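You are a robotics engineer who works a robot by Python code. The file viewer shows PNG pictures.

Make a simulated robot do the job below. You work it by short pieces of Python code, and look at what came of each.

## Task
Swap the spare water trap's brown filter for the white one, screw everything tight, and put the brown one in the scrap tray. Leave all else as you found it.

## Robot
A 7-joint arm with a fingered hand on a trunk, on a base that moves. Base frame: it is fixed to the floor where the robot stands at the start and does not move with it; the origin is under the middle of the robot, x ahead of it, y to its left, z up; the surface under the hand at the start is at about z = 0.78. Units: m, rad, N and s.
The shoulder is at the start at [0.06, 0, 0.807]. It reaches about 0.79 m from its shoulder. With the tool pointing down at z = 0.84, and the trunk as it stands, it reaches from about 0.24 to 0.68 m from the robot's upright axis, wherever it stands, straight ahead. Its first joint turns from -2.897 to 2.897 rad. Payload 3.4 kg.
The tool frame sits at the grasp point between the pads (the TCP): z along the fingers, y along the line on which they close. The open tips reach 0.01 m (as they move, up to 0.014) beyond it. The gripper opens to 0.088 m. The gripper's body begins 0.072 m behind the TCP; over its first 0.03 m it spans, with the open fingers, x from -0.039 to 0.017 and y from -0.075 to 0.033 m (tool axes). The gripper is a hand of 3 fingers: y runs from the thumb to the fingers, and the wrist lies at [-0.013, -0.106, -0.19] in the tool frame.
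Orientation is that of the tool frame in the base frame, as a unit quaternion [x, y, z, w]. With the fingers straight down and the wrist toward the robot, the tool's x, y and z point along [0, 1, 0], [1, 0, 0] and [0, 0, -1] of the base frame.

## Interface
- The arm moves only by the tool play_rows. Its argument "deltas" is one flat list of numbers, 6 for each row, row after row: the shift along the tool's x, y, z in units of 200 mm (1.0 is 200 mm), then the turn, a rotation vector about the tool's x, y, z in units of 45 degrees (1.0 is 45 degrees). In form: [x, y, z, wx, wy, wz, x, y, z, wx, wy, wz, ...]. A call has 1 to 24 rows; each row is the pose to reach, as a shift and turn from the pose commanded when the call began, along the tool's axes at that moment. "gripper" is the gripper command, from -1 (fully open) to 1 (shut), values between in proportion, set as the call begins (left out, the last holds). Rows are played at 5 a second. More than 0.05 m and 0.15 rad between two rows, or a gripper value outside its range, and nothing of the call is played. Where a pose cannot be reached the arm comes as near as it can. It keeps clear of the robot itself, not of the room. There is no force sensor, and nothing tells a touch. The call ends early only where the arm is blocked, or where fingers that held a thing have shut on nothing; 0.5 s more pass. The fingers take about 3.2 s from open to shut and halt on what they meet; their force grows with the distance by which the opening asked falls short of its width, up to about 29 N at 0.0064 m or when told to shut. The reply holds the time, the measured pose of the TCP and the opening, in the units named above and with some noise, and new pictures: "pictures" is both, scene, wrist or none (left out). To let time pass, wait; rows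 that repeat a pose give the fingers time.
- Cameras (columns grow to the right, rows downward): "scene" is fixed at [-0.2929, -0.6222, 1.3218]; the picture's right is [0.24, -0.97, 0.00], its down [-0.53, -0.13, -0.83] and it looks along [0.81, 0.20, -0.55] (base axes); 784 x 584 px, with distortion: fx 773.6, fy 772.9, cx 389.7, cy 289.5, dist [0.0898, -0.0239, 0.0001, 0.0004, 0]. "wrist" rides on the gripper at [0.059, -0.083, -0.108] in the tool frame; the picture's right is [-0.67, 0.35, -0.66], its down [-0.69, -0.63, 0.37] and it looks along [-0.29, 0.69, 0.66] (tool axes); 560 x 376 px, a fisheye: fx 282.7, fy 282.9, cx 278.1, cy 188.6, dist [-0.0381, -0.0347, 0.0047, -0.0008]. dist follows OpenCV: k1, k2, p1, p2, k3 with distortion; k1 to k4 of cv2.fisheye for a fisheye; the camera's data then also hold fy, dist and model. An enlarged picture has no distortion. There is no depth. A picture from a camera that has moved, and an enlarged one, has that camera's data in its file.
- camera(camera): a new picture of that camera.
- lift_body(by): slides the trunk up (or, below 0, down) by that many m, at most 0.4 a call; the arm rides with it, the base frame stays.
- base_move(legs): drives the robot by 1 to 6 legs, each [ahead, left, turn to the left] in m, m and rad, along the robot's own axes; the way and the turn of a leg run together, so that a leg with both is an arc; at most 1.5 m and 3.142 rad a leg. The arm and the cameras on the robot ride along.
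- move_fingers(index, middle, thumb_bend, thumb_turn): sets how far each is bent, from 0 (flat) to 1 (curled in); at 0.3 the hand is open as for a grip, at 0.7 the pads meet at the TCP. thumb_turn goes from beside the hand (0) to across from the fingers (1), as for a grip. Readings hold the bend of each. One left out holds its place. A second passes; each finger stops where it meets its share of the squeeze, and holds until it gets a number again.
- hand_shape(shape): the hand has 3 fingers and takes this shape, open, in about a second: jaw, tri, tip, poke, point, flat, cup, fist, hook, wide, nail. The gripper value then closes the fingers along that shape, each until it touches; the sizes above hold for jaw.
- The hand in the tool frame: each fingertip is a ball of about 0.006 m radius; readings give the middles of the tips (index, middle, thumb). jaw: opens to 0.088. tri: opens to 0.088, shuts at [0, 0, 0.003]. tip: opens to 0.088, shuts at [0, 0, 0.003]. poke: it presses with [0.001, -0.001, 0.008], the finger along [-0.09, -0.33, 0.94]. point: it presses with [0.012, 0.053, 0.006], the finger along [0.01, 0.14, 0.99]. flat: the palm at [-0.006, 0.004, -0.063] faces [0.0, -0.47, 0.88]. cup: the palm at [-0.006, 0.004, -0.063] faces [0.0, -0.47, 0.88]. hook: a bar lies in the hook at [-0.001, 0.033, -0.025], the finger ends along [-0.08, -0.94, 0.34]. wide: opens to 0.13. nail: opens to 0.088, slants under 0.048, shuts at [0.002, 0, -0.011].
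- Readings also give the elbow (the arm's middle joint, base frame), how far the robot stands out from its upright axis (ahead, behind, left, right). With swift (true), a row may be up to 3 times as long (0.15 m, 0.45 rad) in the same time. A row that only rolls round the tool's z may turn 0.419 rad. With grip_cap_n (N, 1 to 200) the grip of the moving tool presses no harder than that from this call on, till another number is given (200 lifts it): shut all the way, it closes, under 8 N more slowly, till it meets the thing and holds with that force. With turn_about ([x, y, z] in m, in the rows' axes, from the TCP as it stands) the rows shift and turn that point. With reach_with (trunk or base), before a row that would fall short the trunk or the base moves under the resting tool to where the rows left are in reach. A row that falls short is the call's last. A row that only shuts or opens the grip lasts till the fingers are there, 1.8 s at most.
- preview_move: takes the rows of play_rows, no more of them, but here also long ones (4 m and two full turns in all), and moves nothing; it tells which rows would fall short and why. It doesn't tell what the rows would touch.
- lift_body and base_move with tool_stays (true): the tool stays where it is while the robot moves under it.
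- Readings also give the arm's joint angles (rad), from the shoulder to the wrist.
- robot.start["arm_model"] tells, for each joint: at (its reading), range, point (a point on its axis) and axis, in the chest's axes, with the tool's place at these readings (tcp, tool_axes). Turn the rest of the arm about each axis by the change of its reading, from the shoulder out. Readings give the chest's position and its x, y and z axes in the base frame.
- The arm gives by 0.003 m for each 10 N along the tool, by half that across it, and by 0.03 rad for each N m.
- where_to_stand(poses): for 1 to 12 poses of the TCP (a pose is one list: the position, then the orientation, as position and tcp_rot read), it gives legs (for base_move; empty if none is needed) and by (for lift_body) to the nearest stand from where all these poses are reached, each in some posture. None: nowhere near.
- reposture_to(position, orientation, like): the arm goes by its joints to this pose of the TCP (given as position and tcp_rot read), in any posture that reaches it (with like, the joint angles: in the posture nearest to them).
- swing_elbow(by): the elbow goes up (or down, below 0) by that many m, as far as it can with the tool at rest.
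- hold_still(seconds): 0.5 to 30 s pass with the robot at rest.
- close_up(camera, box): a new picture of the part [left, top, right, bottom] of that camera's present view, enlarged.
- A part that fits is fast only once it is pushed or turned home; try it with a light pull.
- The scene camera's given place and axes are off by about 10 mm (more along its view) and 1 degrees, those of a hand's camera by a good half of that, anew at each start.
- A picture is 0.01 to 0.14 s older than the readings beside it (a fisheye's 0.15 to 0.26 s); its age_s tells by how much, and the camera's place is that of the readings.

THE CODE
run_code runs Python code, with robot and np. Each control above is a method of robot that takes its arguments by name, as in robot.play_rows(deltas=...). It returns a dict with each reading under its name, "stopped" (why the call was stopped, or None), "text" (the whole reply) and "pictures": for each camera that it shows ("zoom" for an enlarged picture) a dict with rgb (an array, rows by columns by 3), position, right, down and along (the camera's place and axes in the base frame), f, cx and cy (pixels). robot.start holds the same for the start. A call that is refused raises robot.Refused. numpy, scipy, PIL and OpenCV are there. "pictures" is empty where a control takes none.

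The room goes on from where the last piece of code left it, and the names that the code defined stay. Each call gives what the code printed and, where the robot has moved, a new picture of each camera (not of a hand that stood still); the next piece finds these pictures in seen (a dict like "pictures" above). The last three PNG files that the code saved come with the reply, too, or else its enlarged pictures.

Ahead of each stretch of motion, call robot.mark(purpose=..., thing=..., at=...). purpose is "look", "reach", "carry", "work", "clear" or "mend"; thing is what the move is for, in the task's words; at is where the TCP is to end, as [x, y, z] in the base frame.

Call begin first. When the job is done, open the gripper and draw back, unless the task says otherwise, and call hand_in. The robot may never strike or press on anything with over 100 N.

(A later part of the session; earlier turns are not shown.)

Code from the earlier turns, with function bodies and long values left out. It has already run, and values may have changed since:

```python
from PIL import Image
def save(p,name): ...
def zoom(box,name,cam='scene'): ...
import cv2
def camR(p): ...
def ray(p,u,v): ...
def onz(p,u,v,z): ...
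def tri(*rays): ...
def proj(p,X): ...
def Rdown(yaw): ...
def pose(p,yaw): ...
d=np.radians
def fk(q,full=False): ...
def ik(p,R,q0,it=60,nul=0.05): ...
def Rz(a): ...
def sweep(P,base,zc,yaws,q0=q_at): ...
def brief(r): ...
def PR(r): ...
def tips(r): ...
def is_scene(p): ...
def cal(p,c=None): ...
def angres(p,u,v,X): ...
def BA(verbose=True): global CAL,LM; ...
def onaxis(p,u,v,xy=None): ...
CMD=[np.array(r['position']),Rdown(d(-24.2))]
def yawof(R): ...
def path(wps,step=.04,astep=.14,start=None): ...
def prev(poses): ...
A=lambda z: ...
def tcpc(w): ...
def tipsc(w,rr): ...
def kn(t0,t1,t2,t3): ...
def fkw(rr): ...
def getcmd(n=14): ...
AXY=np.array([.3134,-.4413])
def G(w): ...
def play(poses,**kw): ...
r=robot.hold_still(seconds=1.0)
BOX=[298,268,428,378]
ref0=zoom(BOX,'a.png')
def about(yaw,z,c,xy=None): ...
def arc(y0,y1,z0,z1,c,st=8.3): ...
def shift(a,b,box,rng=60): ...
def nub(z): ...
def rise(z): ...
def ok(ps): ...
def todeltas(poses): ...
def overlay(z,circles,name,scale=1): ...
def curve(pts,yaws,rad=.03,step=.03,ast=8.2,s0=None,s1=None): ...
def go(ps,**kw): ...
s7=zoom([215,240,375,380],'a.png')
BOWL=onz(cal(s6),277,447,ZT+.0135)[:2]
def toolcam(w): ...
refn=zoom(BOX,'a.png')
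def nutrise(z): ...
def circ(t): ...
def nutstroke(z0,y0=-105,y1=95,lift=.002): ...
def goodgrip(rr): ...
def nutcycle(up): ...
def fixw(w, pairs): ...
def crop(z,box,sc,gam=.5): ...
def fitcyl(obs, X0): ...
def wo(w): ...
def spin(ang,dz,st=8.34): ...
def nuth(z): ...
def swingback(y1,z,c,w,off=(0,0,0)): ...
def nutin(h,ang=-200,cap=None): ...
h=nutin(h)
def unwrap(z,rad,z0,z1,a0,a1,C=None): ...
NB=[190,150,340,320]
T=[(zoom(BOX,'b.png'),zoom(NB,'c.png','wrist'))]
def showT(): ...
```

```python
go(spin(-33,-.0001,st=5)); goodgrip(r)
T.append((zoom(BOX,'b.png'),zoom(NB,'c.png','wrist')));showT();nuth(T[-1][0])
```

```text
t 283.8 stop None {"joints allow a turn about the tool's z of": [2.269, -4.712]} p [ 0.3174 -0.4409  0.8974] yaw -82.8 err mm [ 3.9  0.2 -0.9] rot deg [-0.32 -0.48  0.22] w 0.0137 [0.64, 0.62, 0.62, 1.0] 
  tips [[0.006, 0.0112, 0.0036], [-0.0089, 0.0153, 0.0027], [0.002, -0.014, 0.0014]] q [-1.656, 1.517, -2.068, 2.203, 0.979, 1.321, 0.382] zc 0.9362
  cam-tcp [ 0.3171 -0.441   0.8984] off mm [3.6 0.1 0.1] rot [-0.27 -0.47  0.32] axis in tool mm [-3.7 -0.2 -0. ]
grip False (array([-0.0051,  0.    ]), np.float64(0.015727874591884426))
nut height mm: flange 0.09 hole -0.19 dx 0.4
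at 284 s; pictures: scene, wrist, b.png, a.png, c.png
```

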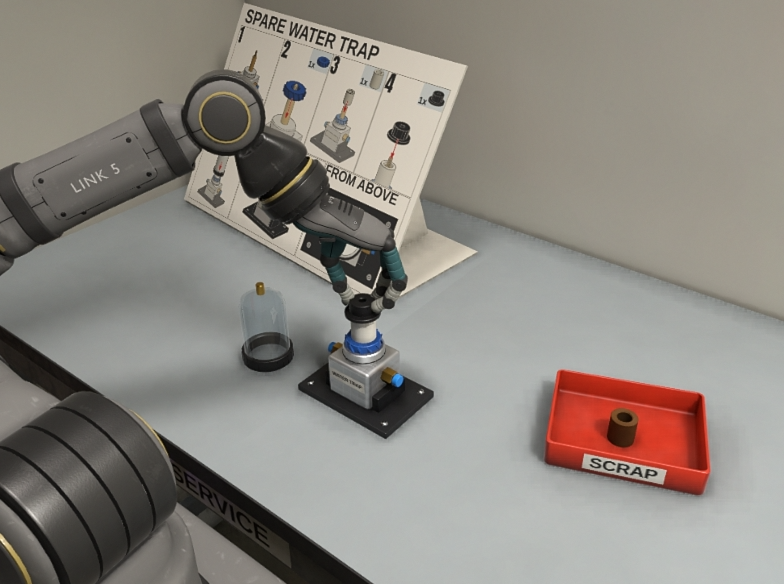

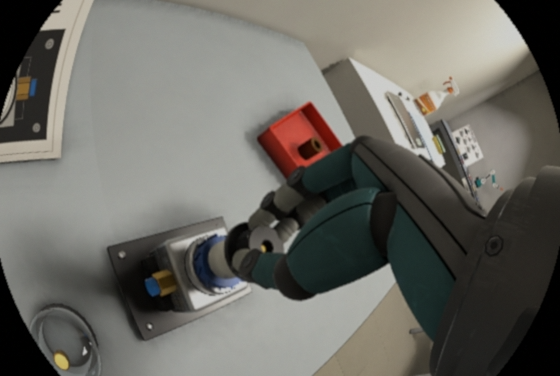

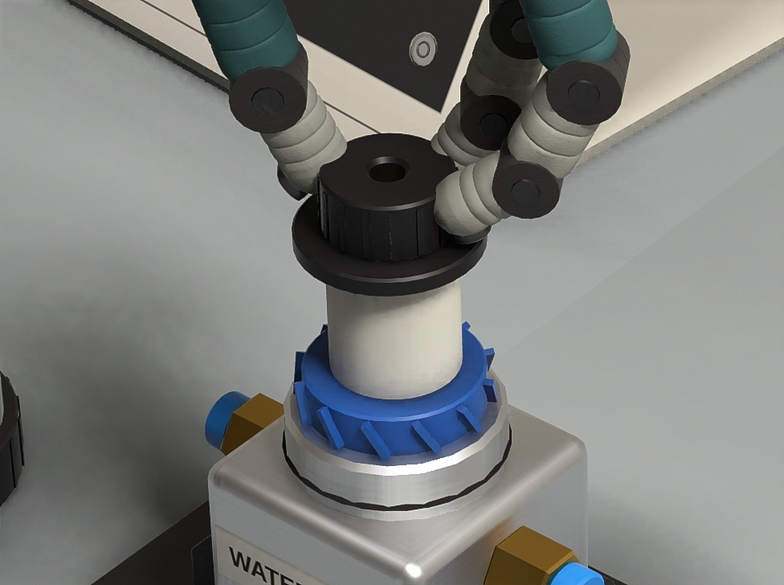

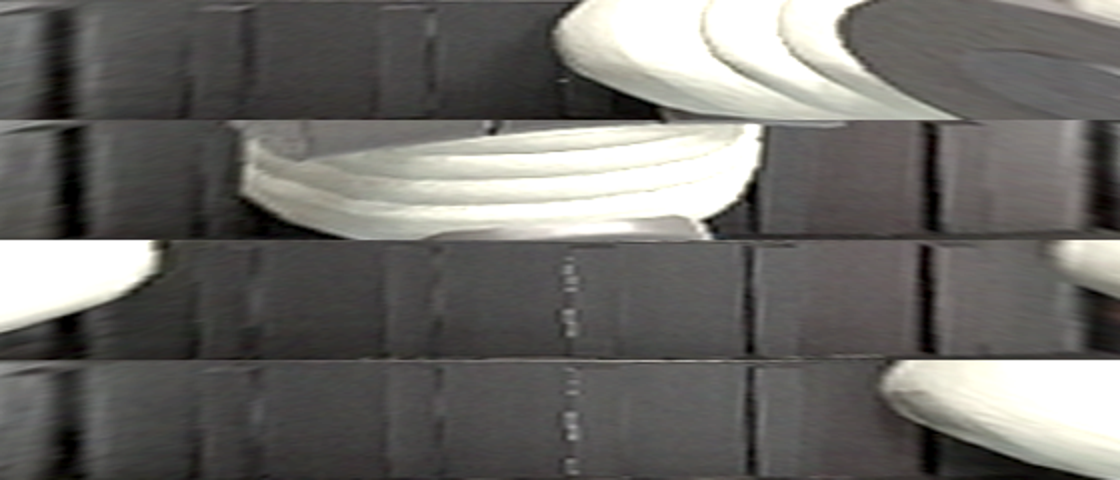

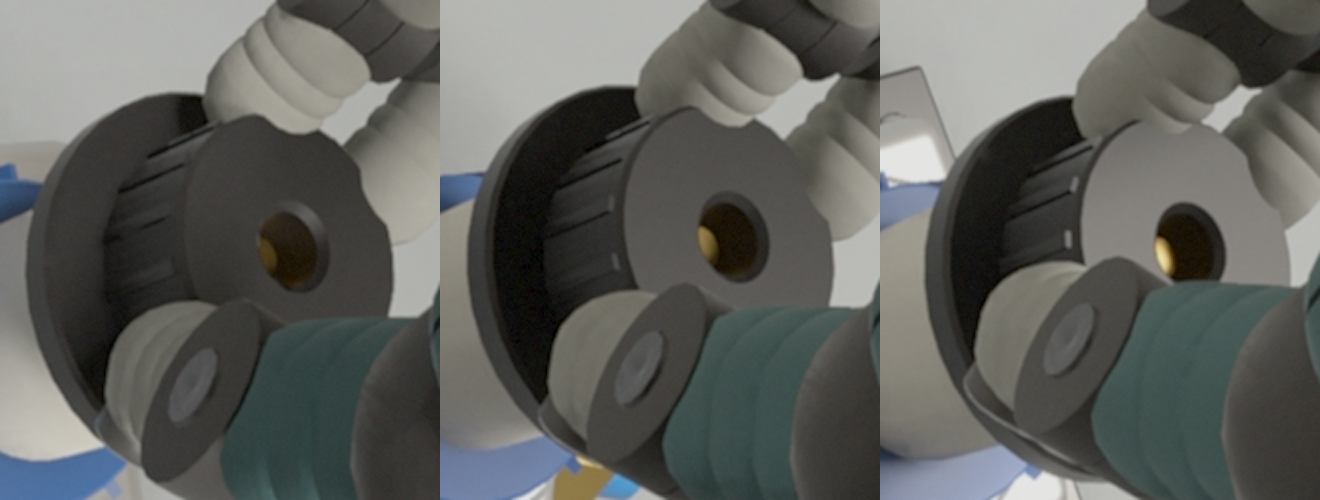

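```python
def edgefit(z,C,rad,a0,a1):
    g=np.asarray(z['rgb']).astype(np.float32).mean(2); an=d(np.linspace(a0,a1,80))
    P=proj(cal(refn),np.c_[C[0]+rad*np.cos(an),C[1]+rad*np.sin(an),np.full(len(an),C[2])]); t=np.arange(-7,7.01,.1); out=[]
    prof=np.mean([cv2.remap(g,np.full((1,len(t)),u,np.float32),(v+t)[None].astype(np.float32),cv2.INTER_LINEAR)[0] for u,v in P],0)
    gr=np.abs(np.gradient(cv2.GaussianBlur(prof[None],(0,0),5)[0])); i=gr.argmax(); w=np.clip(gr-gr[i]*.5,0,None); return (w*t).sum()/w.sum()
for nm,z in [('ref0',ref0),('refn',refn)]+[(f'T{i}',t[0]) for i,t in enumerate(T)]:
    print(nm,[round(edgefit(z,A(.8852),.0178,a0,a1),2) for a0,a1 in [(130,148),(160,190),(190,225),(243,260)]],'hole',round(edgefit(z,A(.9002),.0039,165,225),2),'blue',round(edgefit(z,A(.8395),.0215,170,230),2))
```

```text
ref0 [np.float64(2.77), np.float64(2.73), np.float64(2.16), np.float64(0.69)] hole -0.23 blue 4.67
refn [np.float64(2.75), np.float64(2.8), np.float64(2.53), np.float64(0.78)] hole -0.35 blue 3.51
T0 [np.float64(1.96), np.float64(1.24), np.float64(0.73), np.float64(-0.01)] hole 1.23 blue 3.46
T1 [np.float64(2.76), np.float64(2.1), np.float64(1.52), np.float64(0.82)] hole -0.27 blue 3.49
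T2 [np.float64(3.03), np.float64(2.31), np.float64(1.8), np.float64(1.11)] hole -0.02 blue 3.51
at 284 s; pictures: none, as the robot has not moved
```

```python
robot.mark(purpose='clear',thing="the black nut",at=list(map(float,A(.94))))
play([tuple(CMD)],gripper=G(.074))
T.append((zoom(BOX,'b.png'),zoom(NB,'c.png','wrist')));showT();z=T[-1][0]
print([round(edgefit(z,A(.8852),.0178,a0,a1),2) for a0,a1 in [(130,148),(160,190),(190,225),(243,260)]],'hole',round(edgefit(z,A(.9002),.0039,165,225),2))
s17=zoom([215,240,375,380],'c.png');print(shift(s7,s17,(200,490,370,560)))
```

```text
t 285.3 stop None {"joints allow a turn about the tool's z of": [2.269, -4.712]} p [ 0.3133 -0.4397  0.8974] yaw -83.0 err mm [-0.2  1.4 -0.9] rot deg [-0.21 -0.36 -0.  ] w 0.0739 [0.36, 0.36, 0.37, 0.98] 
  tips [[0.005, 0.043, 0.0037], [-0.0089, 0.0426, 0.0032], [-0.0003, -0.0444, 0.0018]] q [-1.66, 1.518, -2.068, 2.208, 0.976, 1.325, 0.384] zc 0.9359
  cam-tcp [ 0.3139 -0.4397  0.8989] off mm [0.4 1.4 0.6] rot [-0.2  -0.31  0.07] axis in tool mm [-0.7  1.5  0. ]
[np.float64(2.8), np.float64(2.08), np.float64(1.52), np.float64(0.89)] hole -0.29
(0.17, 0.06, 1.0)
at 285 s; pictures: scene, wrist, b.png, a.png, c.png
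```

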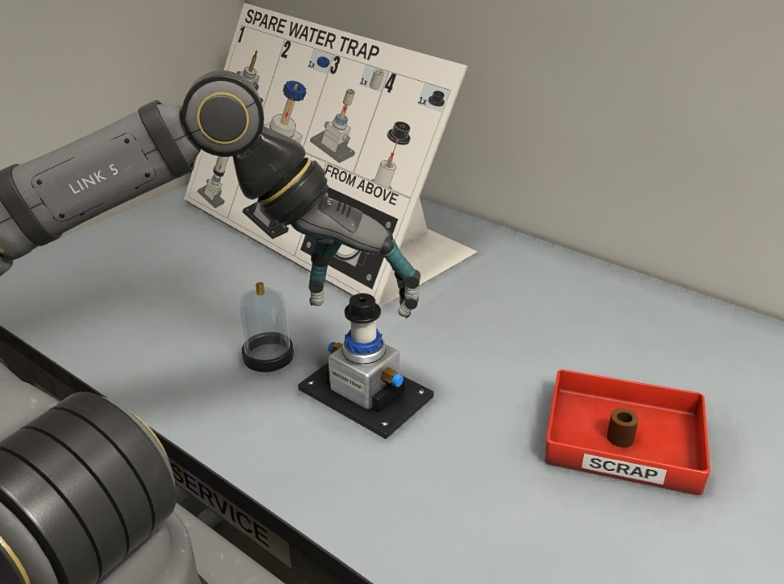

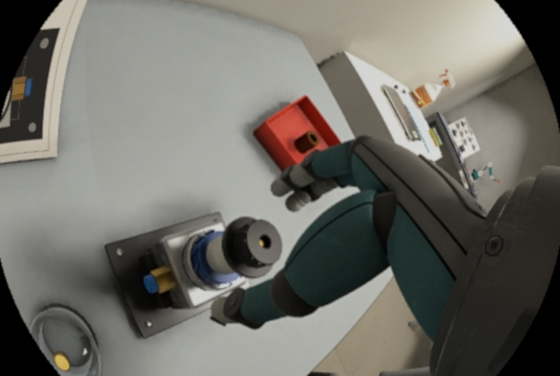

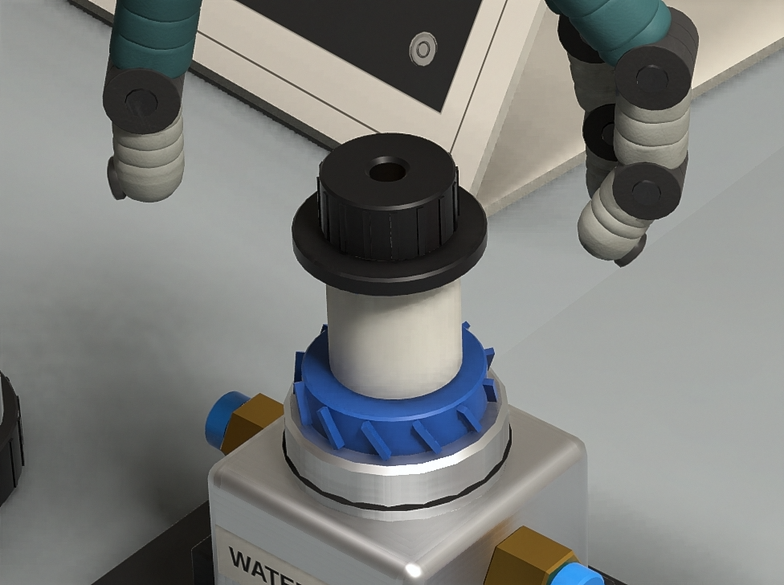

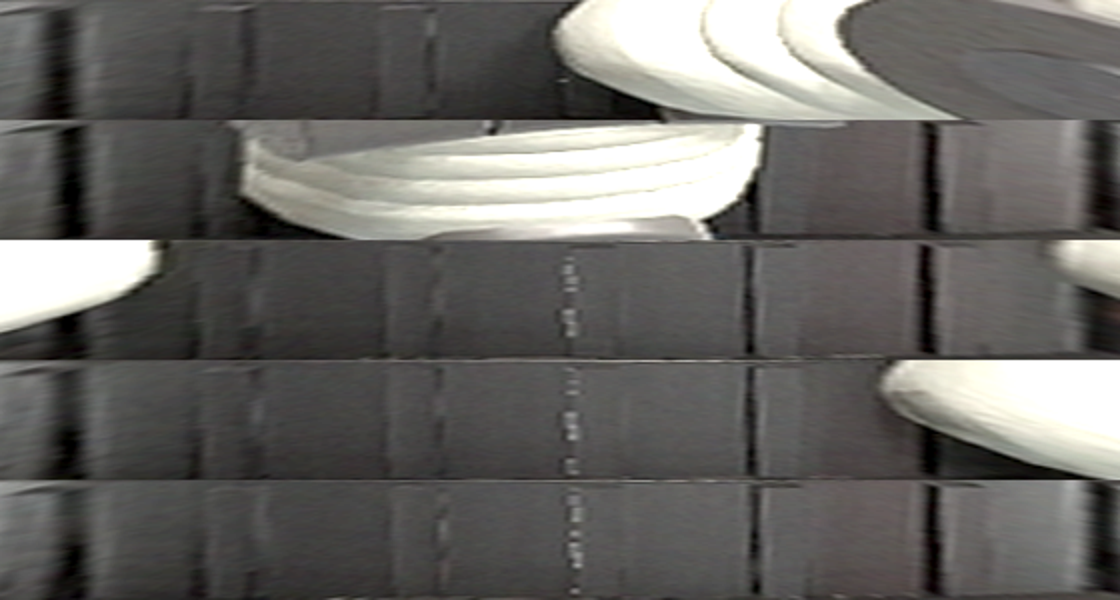

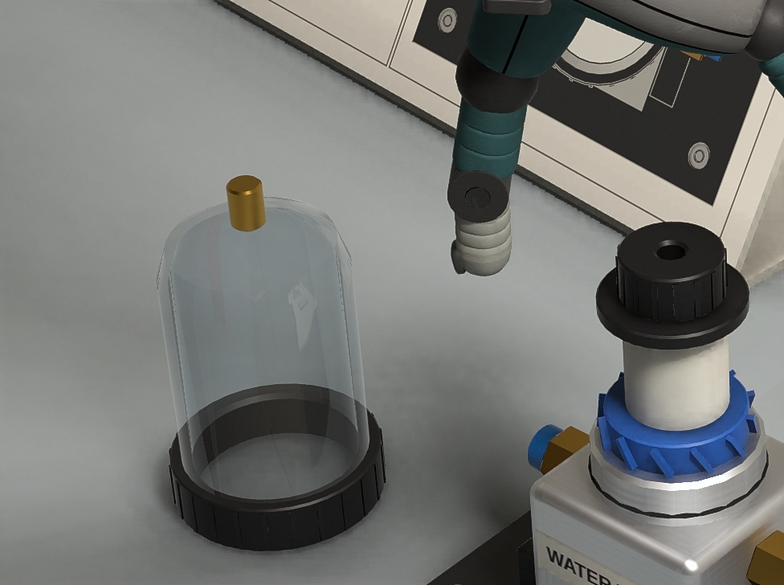

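```python
p0=CMD[0].copy(); pb=about(15,.8305,[-.0015,-.001],BOWL)[0]-[.0006,.0012,0]
ps=curve([[p0[0],p0[1],.94],[pb[0],pb[1],.925],pb],[-72,5,15],rad=.022,step=.04,s0=.015,s1=.006)
print(len(ps)); prev(ps)
if len(ok(ps))==len(ps):
    robot.mark(purpose='reach',thing="the water trap's bowl",at=list(map(float,pb)))
    go(ps); print(r['elbow'])
    s18=zoom([215,240,375,380],'a.png');w37=zoom([150,150,340,340],'c.png','wrist');print(shift(s7,s18,(200,490,370,560)))
```

```text
17
every row is in reach
fingertips at the last pose, as now bent (base frame): [[0.39, -0.302, 0.827], [0.394, -0.315, 0.827], [0.307, -0.329, 0.828]]
t 289.2 stop None {"joints allow a turn about the tool's z of": [0.0, -3.665]} p [ 0.3501 -0.3175  0.8303] yaw 14.8 err mm [ 1.3  1.  -0.2] rot deg [-0.32 -0.04 -0.21] w 0.0739 [0.36, 0.36, 0.37, 0.98] 
  tips [[0.005, 0.043, 0.0037], [-0.0088, 0.0427, 0.0043], [-0.0003, -0.0444, 0.0018]] q [-1.915, 1.072, -1.862, 2.454, 1.691, 1.201, -1.436] zc 0.9359
  cam-tcp [ 0.3494 -0.3178  0.8316] off mm [0.6 0.7 1.1] rot [-0.31 -0.01 -0.12] axis in tool mm [-110.1  -66.5    0.7]
[0.0543, -0.1194, 1.0697]
(0.85, -0.16, 0.98)
at 289 s; pictures: scene, wrist, a.png, c.png
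```

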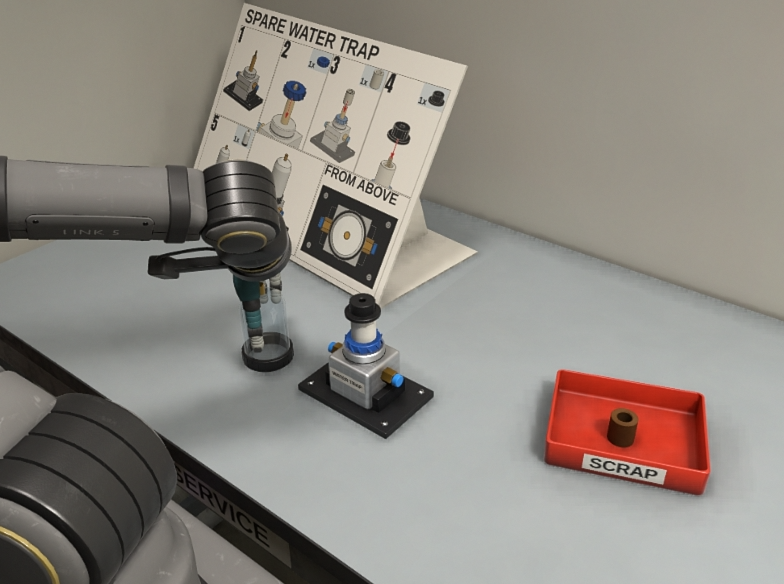

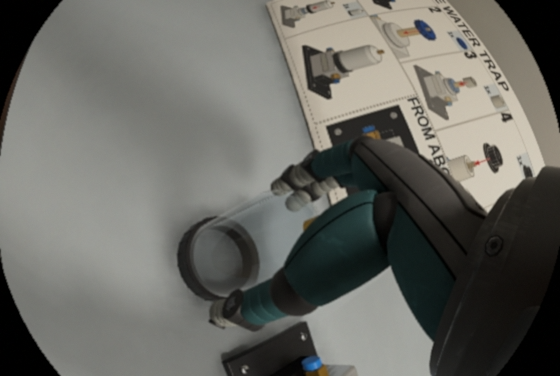

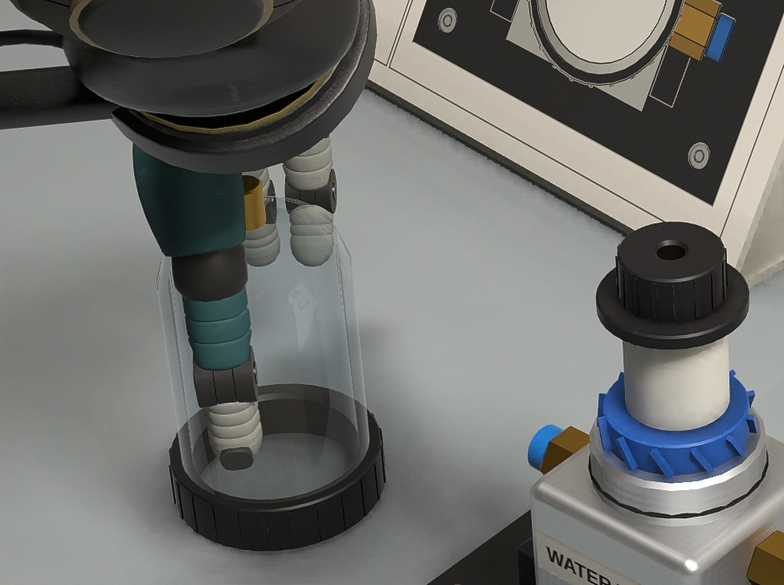

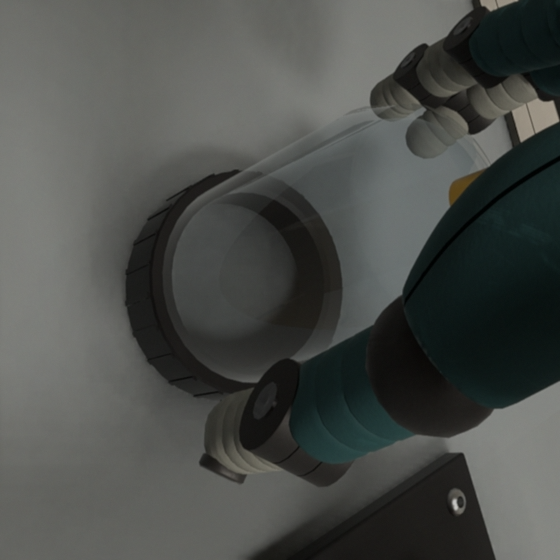

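```python
play([tuple(CMD)],gripper=1,grip_cap_n=18); goodgrip(r)
s18=zoom([215,240,375,380],'a.png');w37=zoom([150,150,340,340],'c.png','wrist');print(shift(s7,s18,(200,490,370,560)))
```

```text
t 291.3 stop None {"joints allow a turn about the tool's z of": [0.0, -3.665]} p [ 0.3502 -0.3174  0.8305] yaw 14.8 err mm [1.4 1.1 0. ] rot deg [-0.32 -0.04 -0.21] w 0.0409 [0.51, 0.51, 0.53, 1.0] 
  tips [[0.0053, 0.0273, 0.0034], [-0.0089, 0.0273, 0.0025], [0.0006, -0.0293, 0.0029]] q [-1.915, 1.072, -1.862, 2.454, 1.691, 1.201, -1.435] zc 0.9359
  cam-tcp [ 0.3496 -0.3177  0.8318] off mm [0.7 0.8 1.3] rot [-0.3  -0.03 -0.13] axis in tool mm [-110.2  -66.7    0.6]
grip True (array([-0.0018, -0.0006]), np.float64(0.028794627600935128))
(0.94, -1.87, 0.98)
at 291 s; pictures: scene, wrist, a.png, c.png
```

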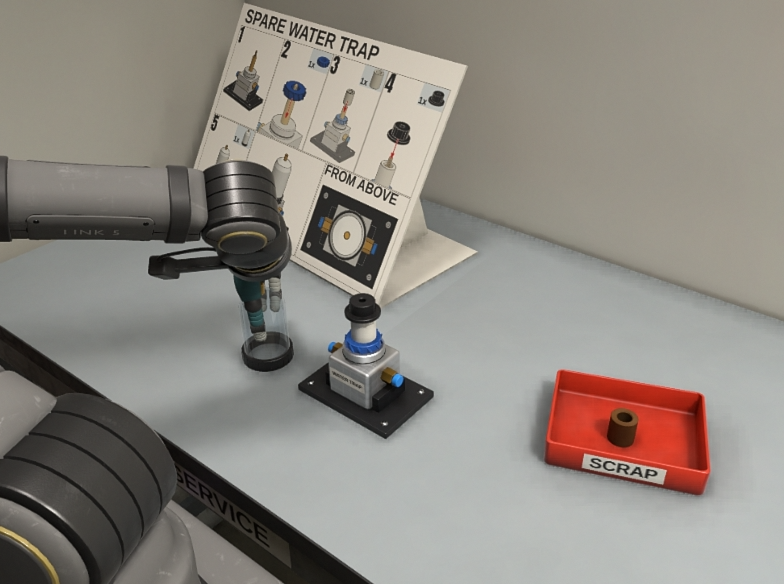

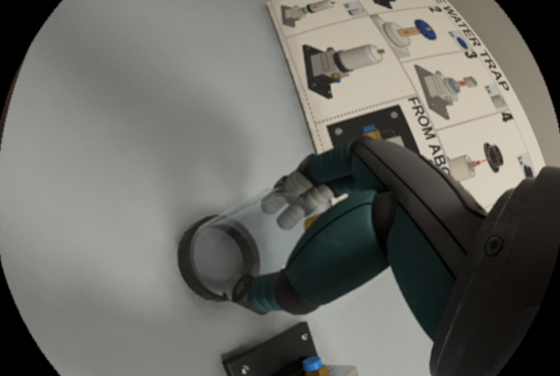

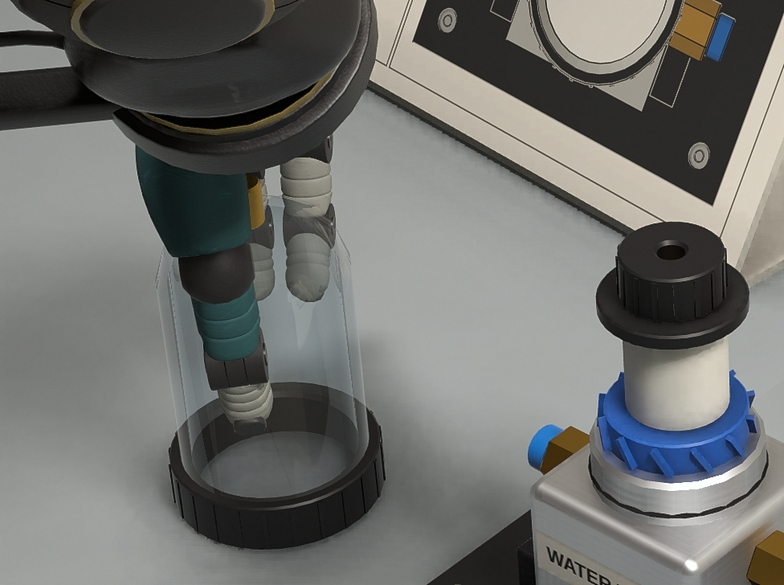

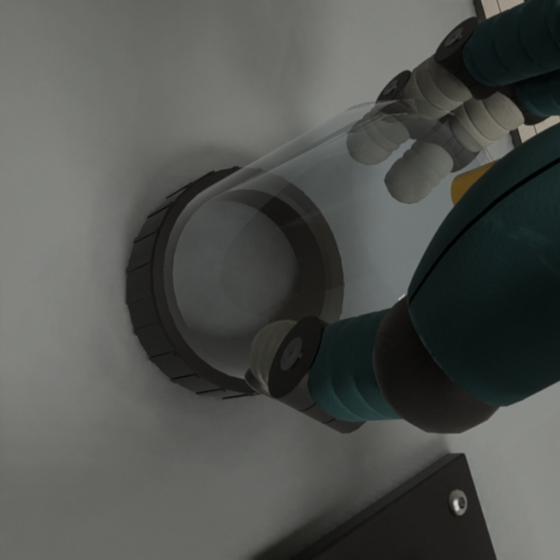

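```python
p0=CMD[0].copy(); cb=np.array([-.0013,-.0006]); ph=about(95,.957,cb)[0]-[.0005,0,0]
ps=curve([[p0[0],p0[1],.972],ph+[0,0,.02],ph],[35,95,95],rad=.025,step=.04,s0=.012,s1=.003)
print(len(ps)); prev(ps)
if len(ok(ps))==len(ps):
    robot.mark(purpose='carry',thing="the bowl, back onto the water trap",at=list(map(float,A(.889))))
    go(ps); print(r['elbow'])
    s19=zoom([283,195,443,345],'a.png');w38=zoom([130,170,320,345],'c.png','wrist')
```

```text
16
every row is in reach
fingertips at the last pose, as now bent (base frame): [[0.305, -0.414, 0.954], [0.319, -0.412, 0.954], [0.315, -0.469, 0.954]]
t 294.9 stop None {"joints allow a turn about the tool's z of": [4.712, -0.698]} p [ 0.3113 -0.4425  0.9571] yaw 94.8 err mm [-0.3 -1.7  0.1] rot deg [ 0.01 -0.23 -0.19] w 0.0402 [0.51, 0.51, 0.55, 1.0] 
  tips [[0.0053, 0.0273, 0.0034], [-0.0089, 0.0273, 0.0025], [-0.0006, -0.0279, 0.0029]] q [-0.815, 0.351, -1.159, 1.632, 0.737, 1.878, -2.443] zc 0.9368
  cam-tcp [ 0.3124 -0.4414  0.9579] off mm [ 0.9 -0.6  0.9] rot [-0.12 -0.14 -0.07] axis in tool mm [-1.   0.1  0. ]
[0.1111, -0.3304, 1.1763]
at 295 s; pictures: scene, wrist, a.png, c.png
```

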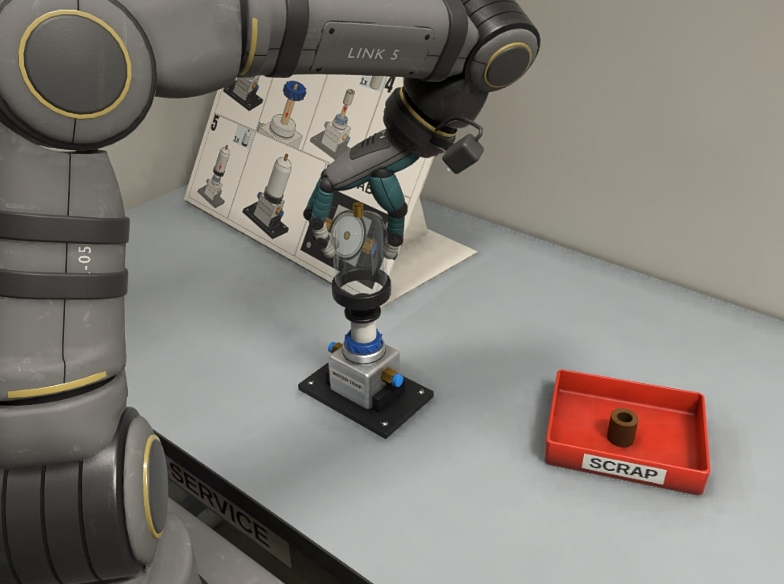

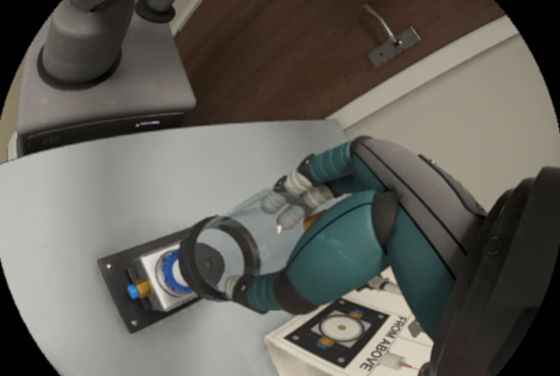

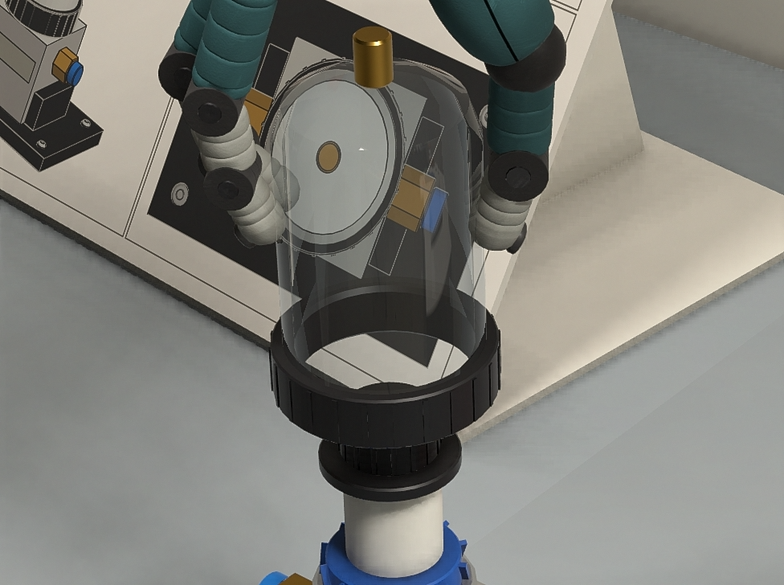

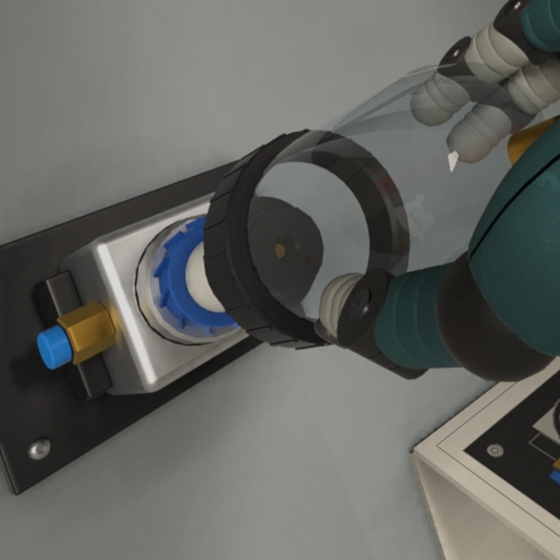

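```python
wf=fixw(w38,[(A(.9002),(287,247)),(LM['sBR'],(39,449)),(LM['cBR'],(17,494))])
print(onaxis(s19,372,36),onaxis(s19,386,343))
zb_=.908
cs=[(A(zb_),.028),(A(zb_+.0135),.028),(A(zb_+.096),.0045),(A(zb_+.0855),.0045),(A(zb_),.0225),(A(.9002),.0125)]
sc_=crop(s19,(250,10,520,470),2.2,.6);wc_=crop(wf,(190,90,560,370),3,.6)
overlay(sc_,cs,'a.png');overlay(wc_,cs,'c.png')
```

```text
cam shift mm [-0.3918  0.8591  0.8453]
[ 0.3131 -0.4403  1.0035] [ 0.3133 -0.4411  0.9197]
at 295 s; pictures: a.png, c.png
```

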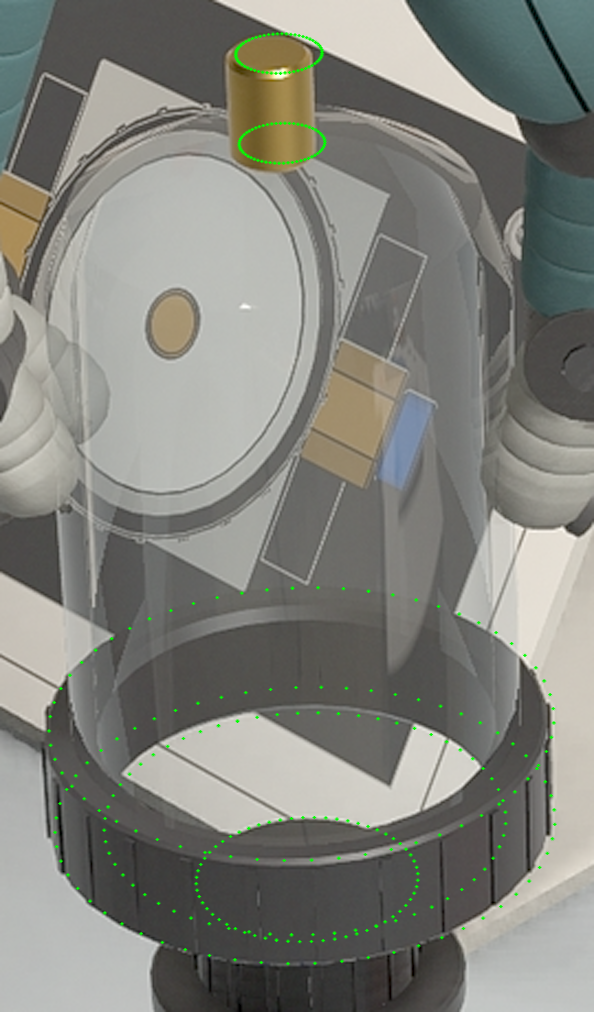

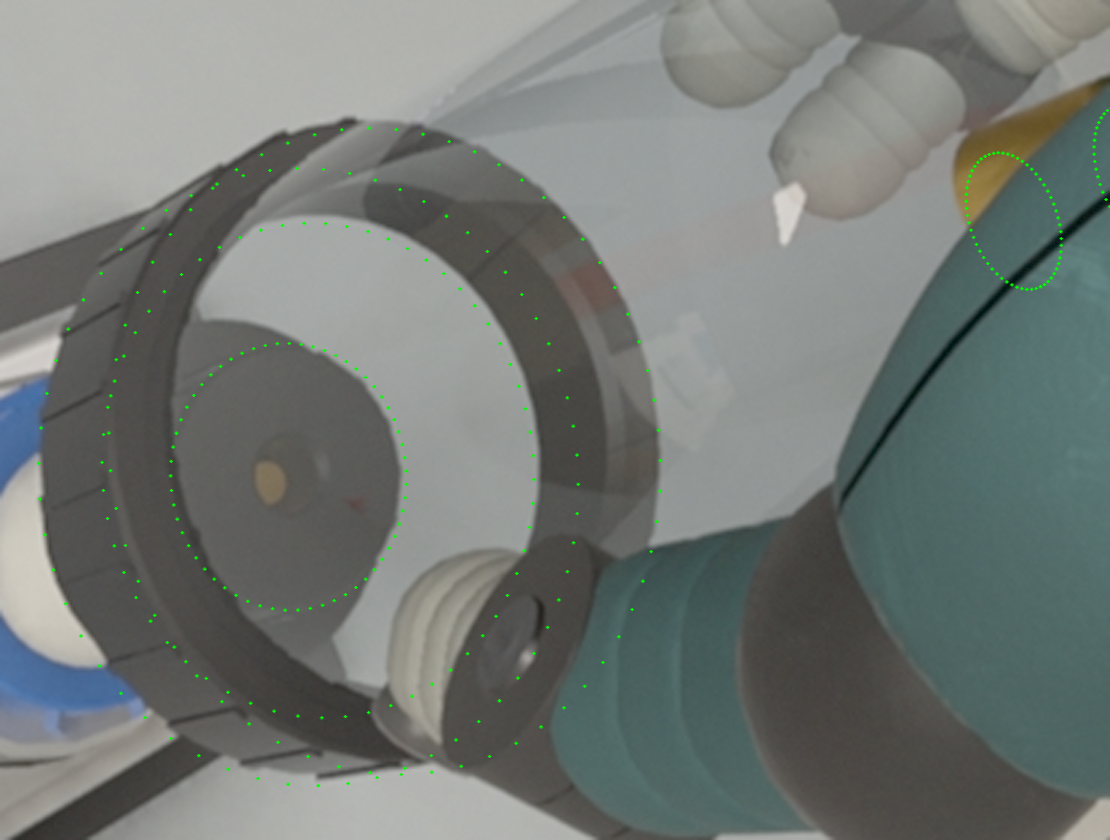

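```python
p1=CMD[0]+[.0006,-.0003,0]; R1=CMD[1].copy()
go([(np.r_[p1[:2],z],R1) for z in (.95,.938,.924,.912,.904,.899,.895,.892,.890,.8885)])
s20=zoom(BOX,'a.png');w39=zoom([150,150,340,340],'c.png','wrist');rise(s20)
```

```text
t 297.0 stop None {"joints allow a turn about the tool's z of": [4.538, -0.698]} p [ 0.314  -0.441   0.8883] yaw 94.8 err mm [ 1.8  0.1 -0.2] rot deg [ 0.   -0.11 -0.19] w 0.04 [0.51, 0.51, 0.55, 1.0] 
  tips [[0.0053, 0.0273, 0.0034], [-0.0089, 0.0273, 0.0025], [0.0003, -0.0289, 0.0023]] q [-0.782, 0.445, -1.114, 1.777, 0.785, 1.735, -2.578] zc 0.9359
  cam-tcp [ 0.3127 -0.4415  0.8891] off mm [ 0.5 -0.4  0.6] rot [-0.07 -0.15  0.02] axis in tool mm [-0.7  0.1  0. ]
bowl dx px 0.0 rise mm 3.97
at 297 s; pictures: scene, wrist, a.png, c.png
```

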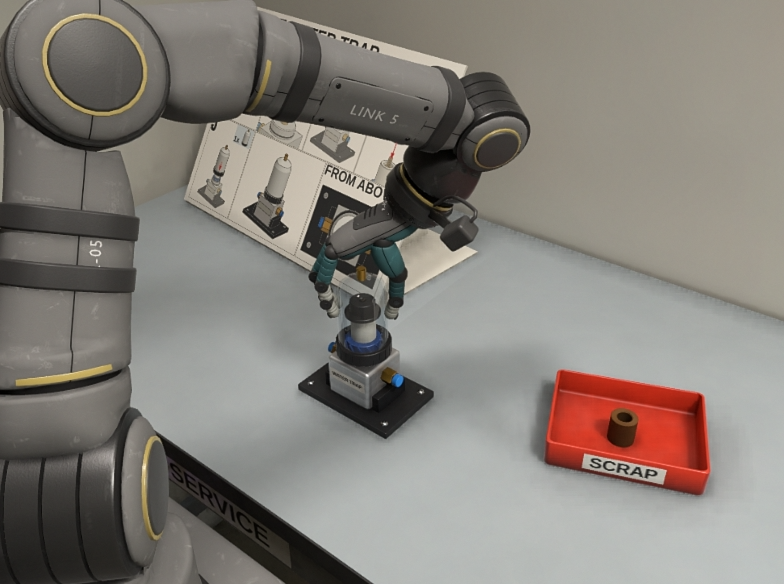

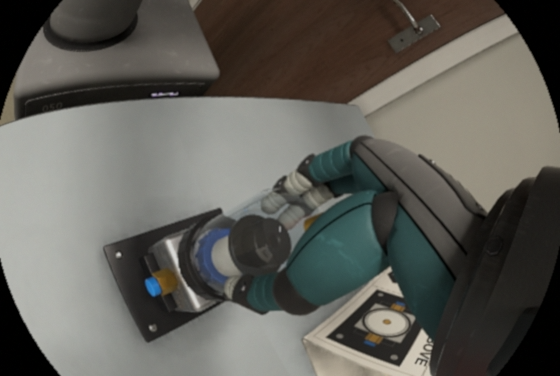

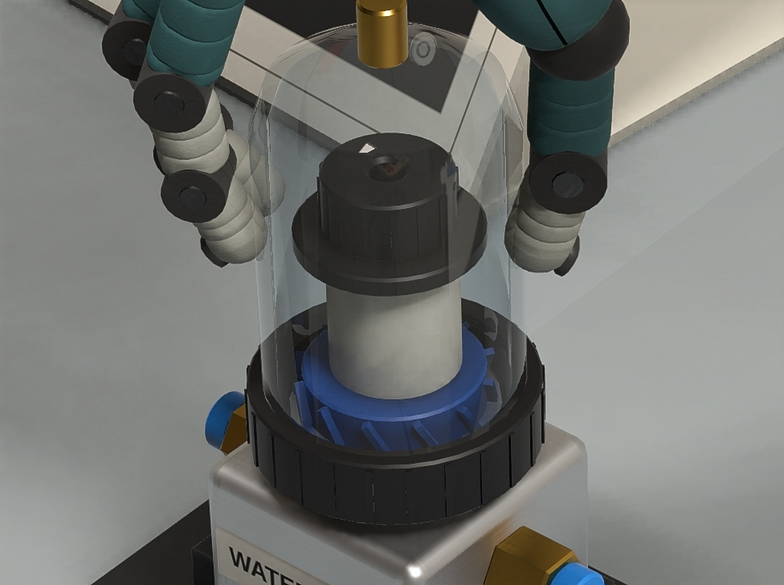

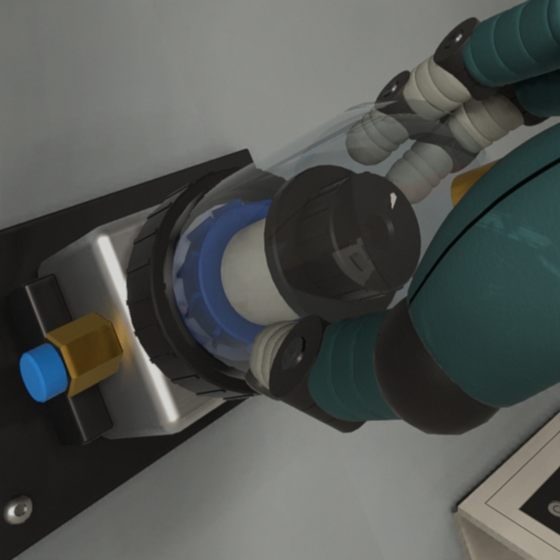

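```python
robot.mark(purpose='work',thing="screw the bowl tight",at=list(map(float,A(.886))))
ps=[(p-[0,0,.001*min(1,(i+1)/3)],R) for i,(p,R) in enumerate(spin(-200,-.0011))]
go(ps); goodgrip(r); print(r['elbow'])
s20=zoom(BOX,'a.png');w39=zoom([150,150,340,340],'c.png','wrist');hb=rise(s20)
```

```text
t 302.4 stop None {"joints allow a turn about the tool's z of": [1.047, -4.189]} p [ 0.3134 -0.4421  0.8871] yaw -105.2 err mm [ 0.1 -0.   0.7] rot deg [-0.48 -0.17 -0.17] w 0.0397 [0.51, 0.51, 0.55, 1.0] 
  tips [[0.0047, 0.0274, 0.0029], [-0.0089, 0.0273, 0.0025], [-0.0003, -0.028, 0.0017]] q [0.728, 0.023, 1.171, 2.065, -0.665, 1.337, 2.105] zc 0.9354
  cam-tcp [ 0.3136 -0.4422  0.8894] off mm [ 0.3 -0.2  3. ] rot [-0.39 -0.19 -0.03] axis in tool mm [-0.4 -0.9 -0. ]
grip True (array([-0.0019,  0.0001]), np.float64(0.02811551285699807))
[0.0396, -0.3441, 1.1965]
bowl dx px 0.0 rise mm 2.89
at 302 s; pictures: scene, wrist, a.png, c.png
```

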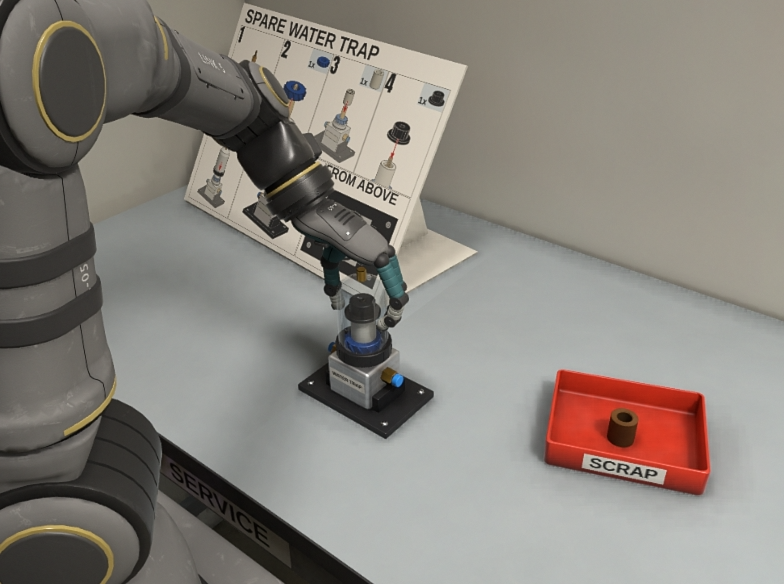

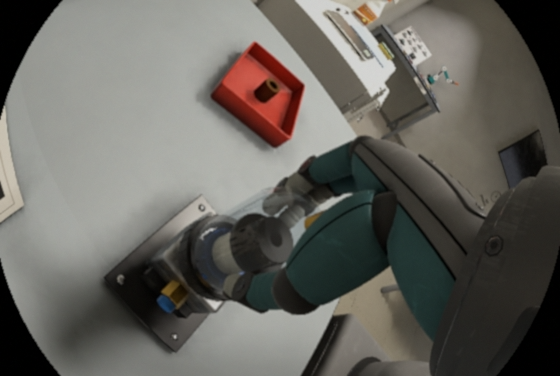

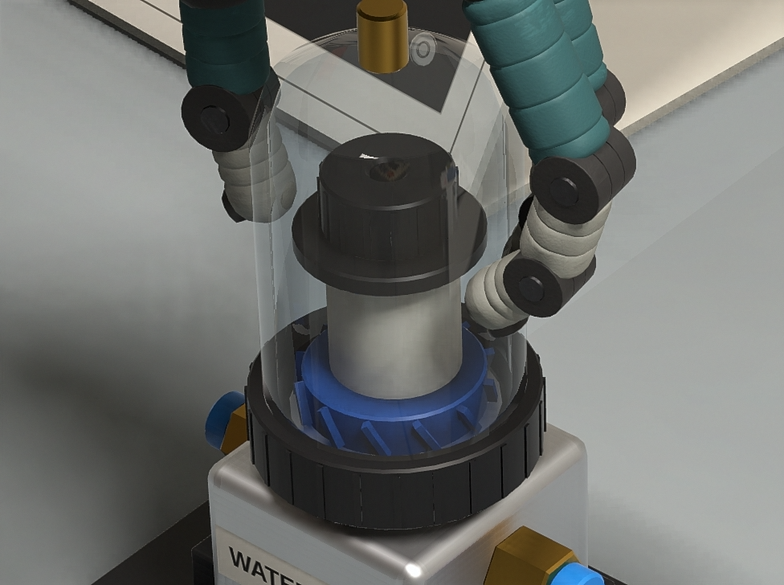

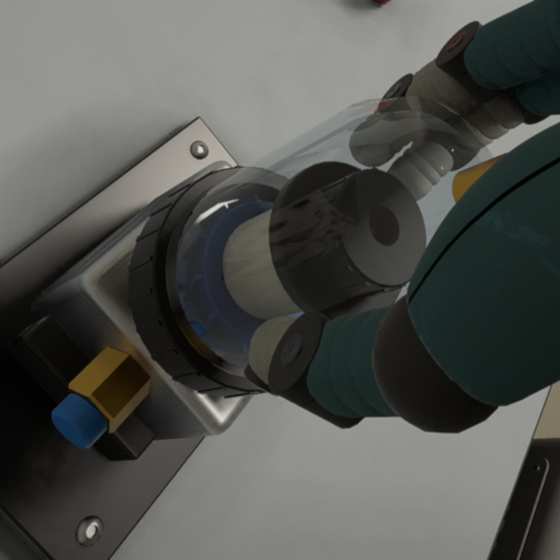

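```python
def bowlin(y0,ang,cap):
    swingback(y0,.887,[-.0015,-.001],.072,off=(.0006,.0003,0))
    play([tuple(CMD)],gripper=1,grip_cap_n=cap); assert goodgrip(r) and circ(r['fingertips'])[1]<.031
    go(spin(ang,ang/360*.002-.0002)); goodgrip(r)
    z=zoom(BOX,'b.png'); return rise(z),z
for i in range(2):
    h0=hb; hb,sz=bowlin(95,-200,20)
    if not .8<h0-hb<1.4: break
w39=zoom([150,150,340,340],'c.png','wrist')
```

```text
t 306.6 stop None {"joints allow a turn about the tool's z of": [0.698, -1.745]} p [ 0.3114 -0.4406  0.8861] yaw 95.0 err mm [ 0.2  0.1 -0.9] rot deg [ 0.01 -0.23  0.04] w 0.0733 [0.37, 0.37, 0.37, 0.99] 
  tips [[0.0048, 0.0418, 0.0042], [-0.0094, 0.0412, 0.0032], [0.0006, -0.0422, 0.003]] q [-2.012, -0.531, -1.904, 1.787, 0.096, 1.431, -1.983] zc 0.9357
  cam-tcp [ 0.3124 -0.4403  0.8857] off mm [ 1.2  0.5 -1.3] rot [-0.03 -0.17  0.15] axis in tool mm [-0.9 -1.1  0. ]
t 309.1 stop None {"joints allow a turn about the tool's z of": [0.698, -1.745]} p [ 0.3116 -0.4401  0.8862] yaw 94.8 err mm [ 0.4  0.6 -0.8] rot deg [ 0.01 -0.34 -0.19] w 0.0398 [0.52, 0.52, 0.51, 1.0] 
  tips [[0.0056, 0.0251, 0.0042], [-0.0102, 0.0264, 0.0032], [-0.0009, -0.0299, 0.0031]] q [-2.011, -0.529, -1.902, 1.789, 0.098, 1.428, -1.981] zc 0.9357
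  cam-tcp [ 0.3117 -0.4399  0.8853] off mm [ 0.5  0.8 -1.7] rot [-0.01 -0.23 -0.06] axis in tool mm [-1.6 -1.5  0. ]
grip True (array([-0.0045, -0.0016]), np.float64(0.028549504916319458))
t 314.5 stop None {"joints allow a turn about the tool's z of": [1.222, -4.189]} p [ 0.3148 -0.442   0.8857] yaw -104.9 err mm [0.8 0.8 0. ] rot deg [-0.16 -0.33  0.07] w 0.0384 [0.52, 0.52, 0.54, 1.0] 
  tips [[0.0033, 0.0257, 0.0025], [-0.0083, 0.0263, 0.0035], [-0.0009, -0.0299, 0.0031]] q [0.588, 0.026, 1.028, 2.068, -0.667, 1.325, 2.108] zc 0.9355
  cam-tcp [ 0.3156 -0.4416  0.8848] off mm [ 1.5  1.1 -0.9] rot [-0.18 -0.32  0.1 ] axis in tool mm [-2.2  0.2 -0. ]
grip True (array([-0.0039, -0.0017]), np.float64(0.02835052154490504))
bowl dx px 0.0 rise mm 1.78
t 318.4 stop None {"joints allow a turn about the tool's z of": [4.538, -1.745]} p [ 0.3117 -0.4409  0.8855] yaw 95.4 err mm [ 0.5 -0.2 -1.5] rot deg [-0.    0.11  0.39] w 0.0731 [0.37, 0.37, 0.38, 0.99] 
  tips [[0.0053, 0.0414, 0.0036], [-0.0094, 0.0423, 0.0046], [0.0001, -0.0424, 0.0029]] q [-1.983, -0.595, -1.831, 1.78, 0.03, 1.435, -1.922] zc 0.9361
  cam-tcp [ 0.314  -0.4399  0.8857] off mm [ 2.8  0.9 -1.3] rot [-0.22  0.14  0.45] axis in tool mm [ 0.7 -1.4  0. ]
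t 320.6 stop None {"joints allow a turn about the tool's z of": [4.538, -1.745]} p [ 0.3116 -0.4406  0.8855] yaw 95.0 err mm [ 0.4  0.1 -1.5] rot deg [0.   0.   0.04] w 0.0396 [0.52, 0.52, 0.52, 1.0] 
  tips [[0.0049, 0.0251, 0.0032], [-0.0105, 0.0254, 0.0033], [0.0003, -0.0301, 0.0034]] q [-1.981, -0.593, -1.831, 1.784, 0.031, 1.433, -1.918] zc 0.9361
  cam-tcp [ 0.313  -0.4398  0.8871] off mm [1.8 0.9 0.1] rot [-0.18  0.08  0.18] axis in tool mm [-0.3 -1.5  0. ]
grip True (array([-0.0033, -0.002 ]), np.float64(0.02832791064263352))
t 326.0 stop None {"joints allow a turn about the tool's z of": [1.222, -4.189]} p [ 0.3147 -0.4439  0.8863] yaw -104.8 err mm [ 0.7 -1.1  0.6] rot deg [-0.37 -0.18  0.18] w 0.0382 [0.52, 0.52, 0.53, 1.0] 
  tips [[0.004, 0.0259, 0.0033], [-0.0102, 0.0265, 0.004], [-0.0004, -0.0291, 0.0019]] q [0.623, 0.026, 1.063, 2.065, -0.668, 1.33, 2.105] zc 0.9359
  cam-tcp [ 0.3149 -0.4429  0.8851] off mm [ 0.8 -0.2 -0.6] rot [-0.29 -0.25  0.31] axis in tool mm [-1.8 -1.2 -0. ]
grip True (array([-0.0043, -0.0011]), np.float64(0.02824849929408354))
bowl dx px 0.0 rise mm 0.65
at 326 s; pictures: scene, wrist, b.png, c.png
```

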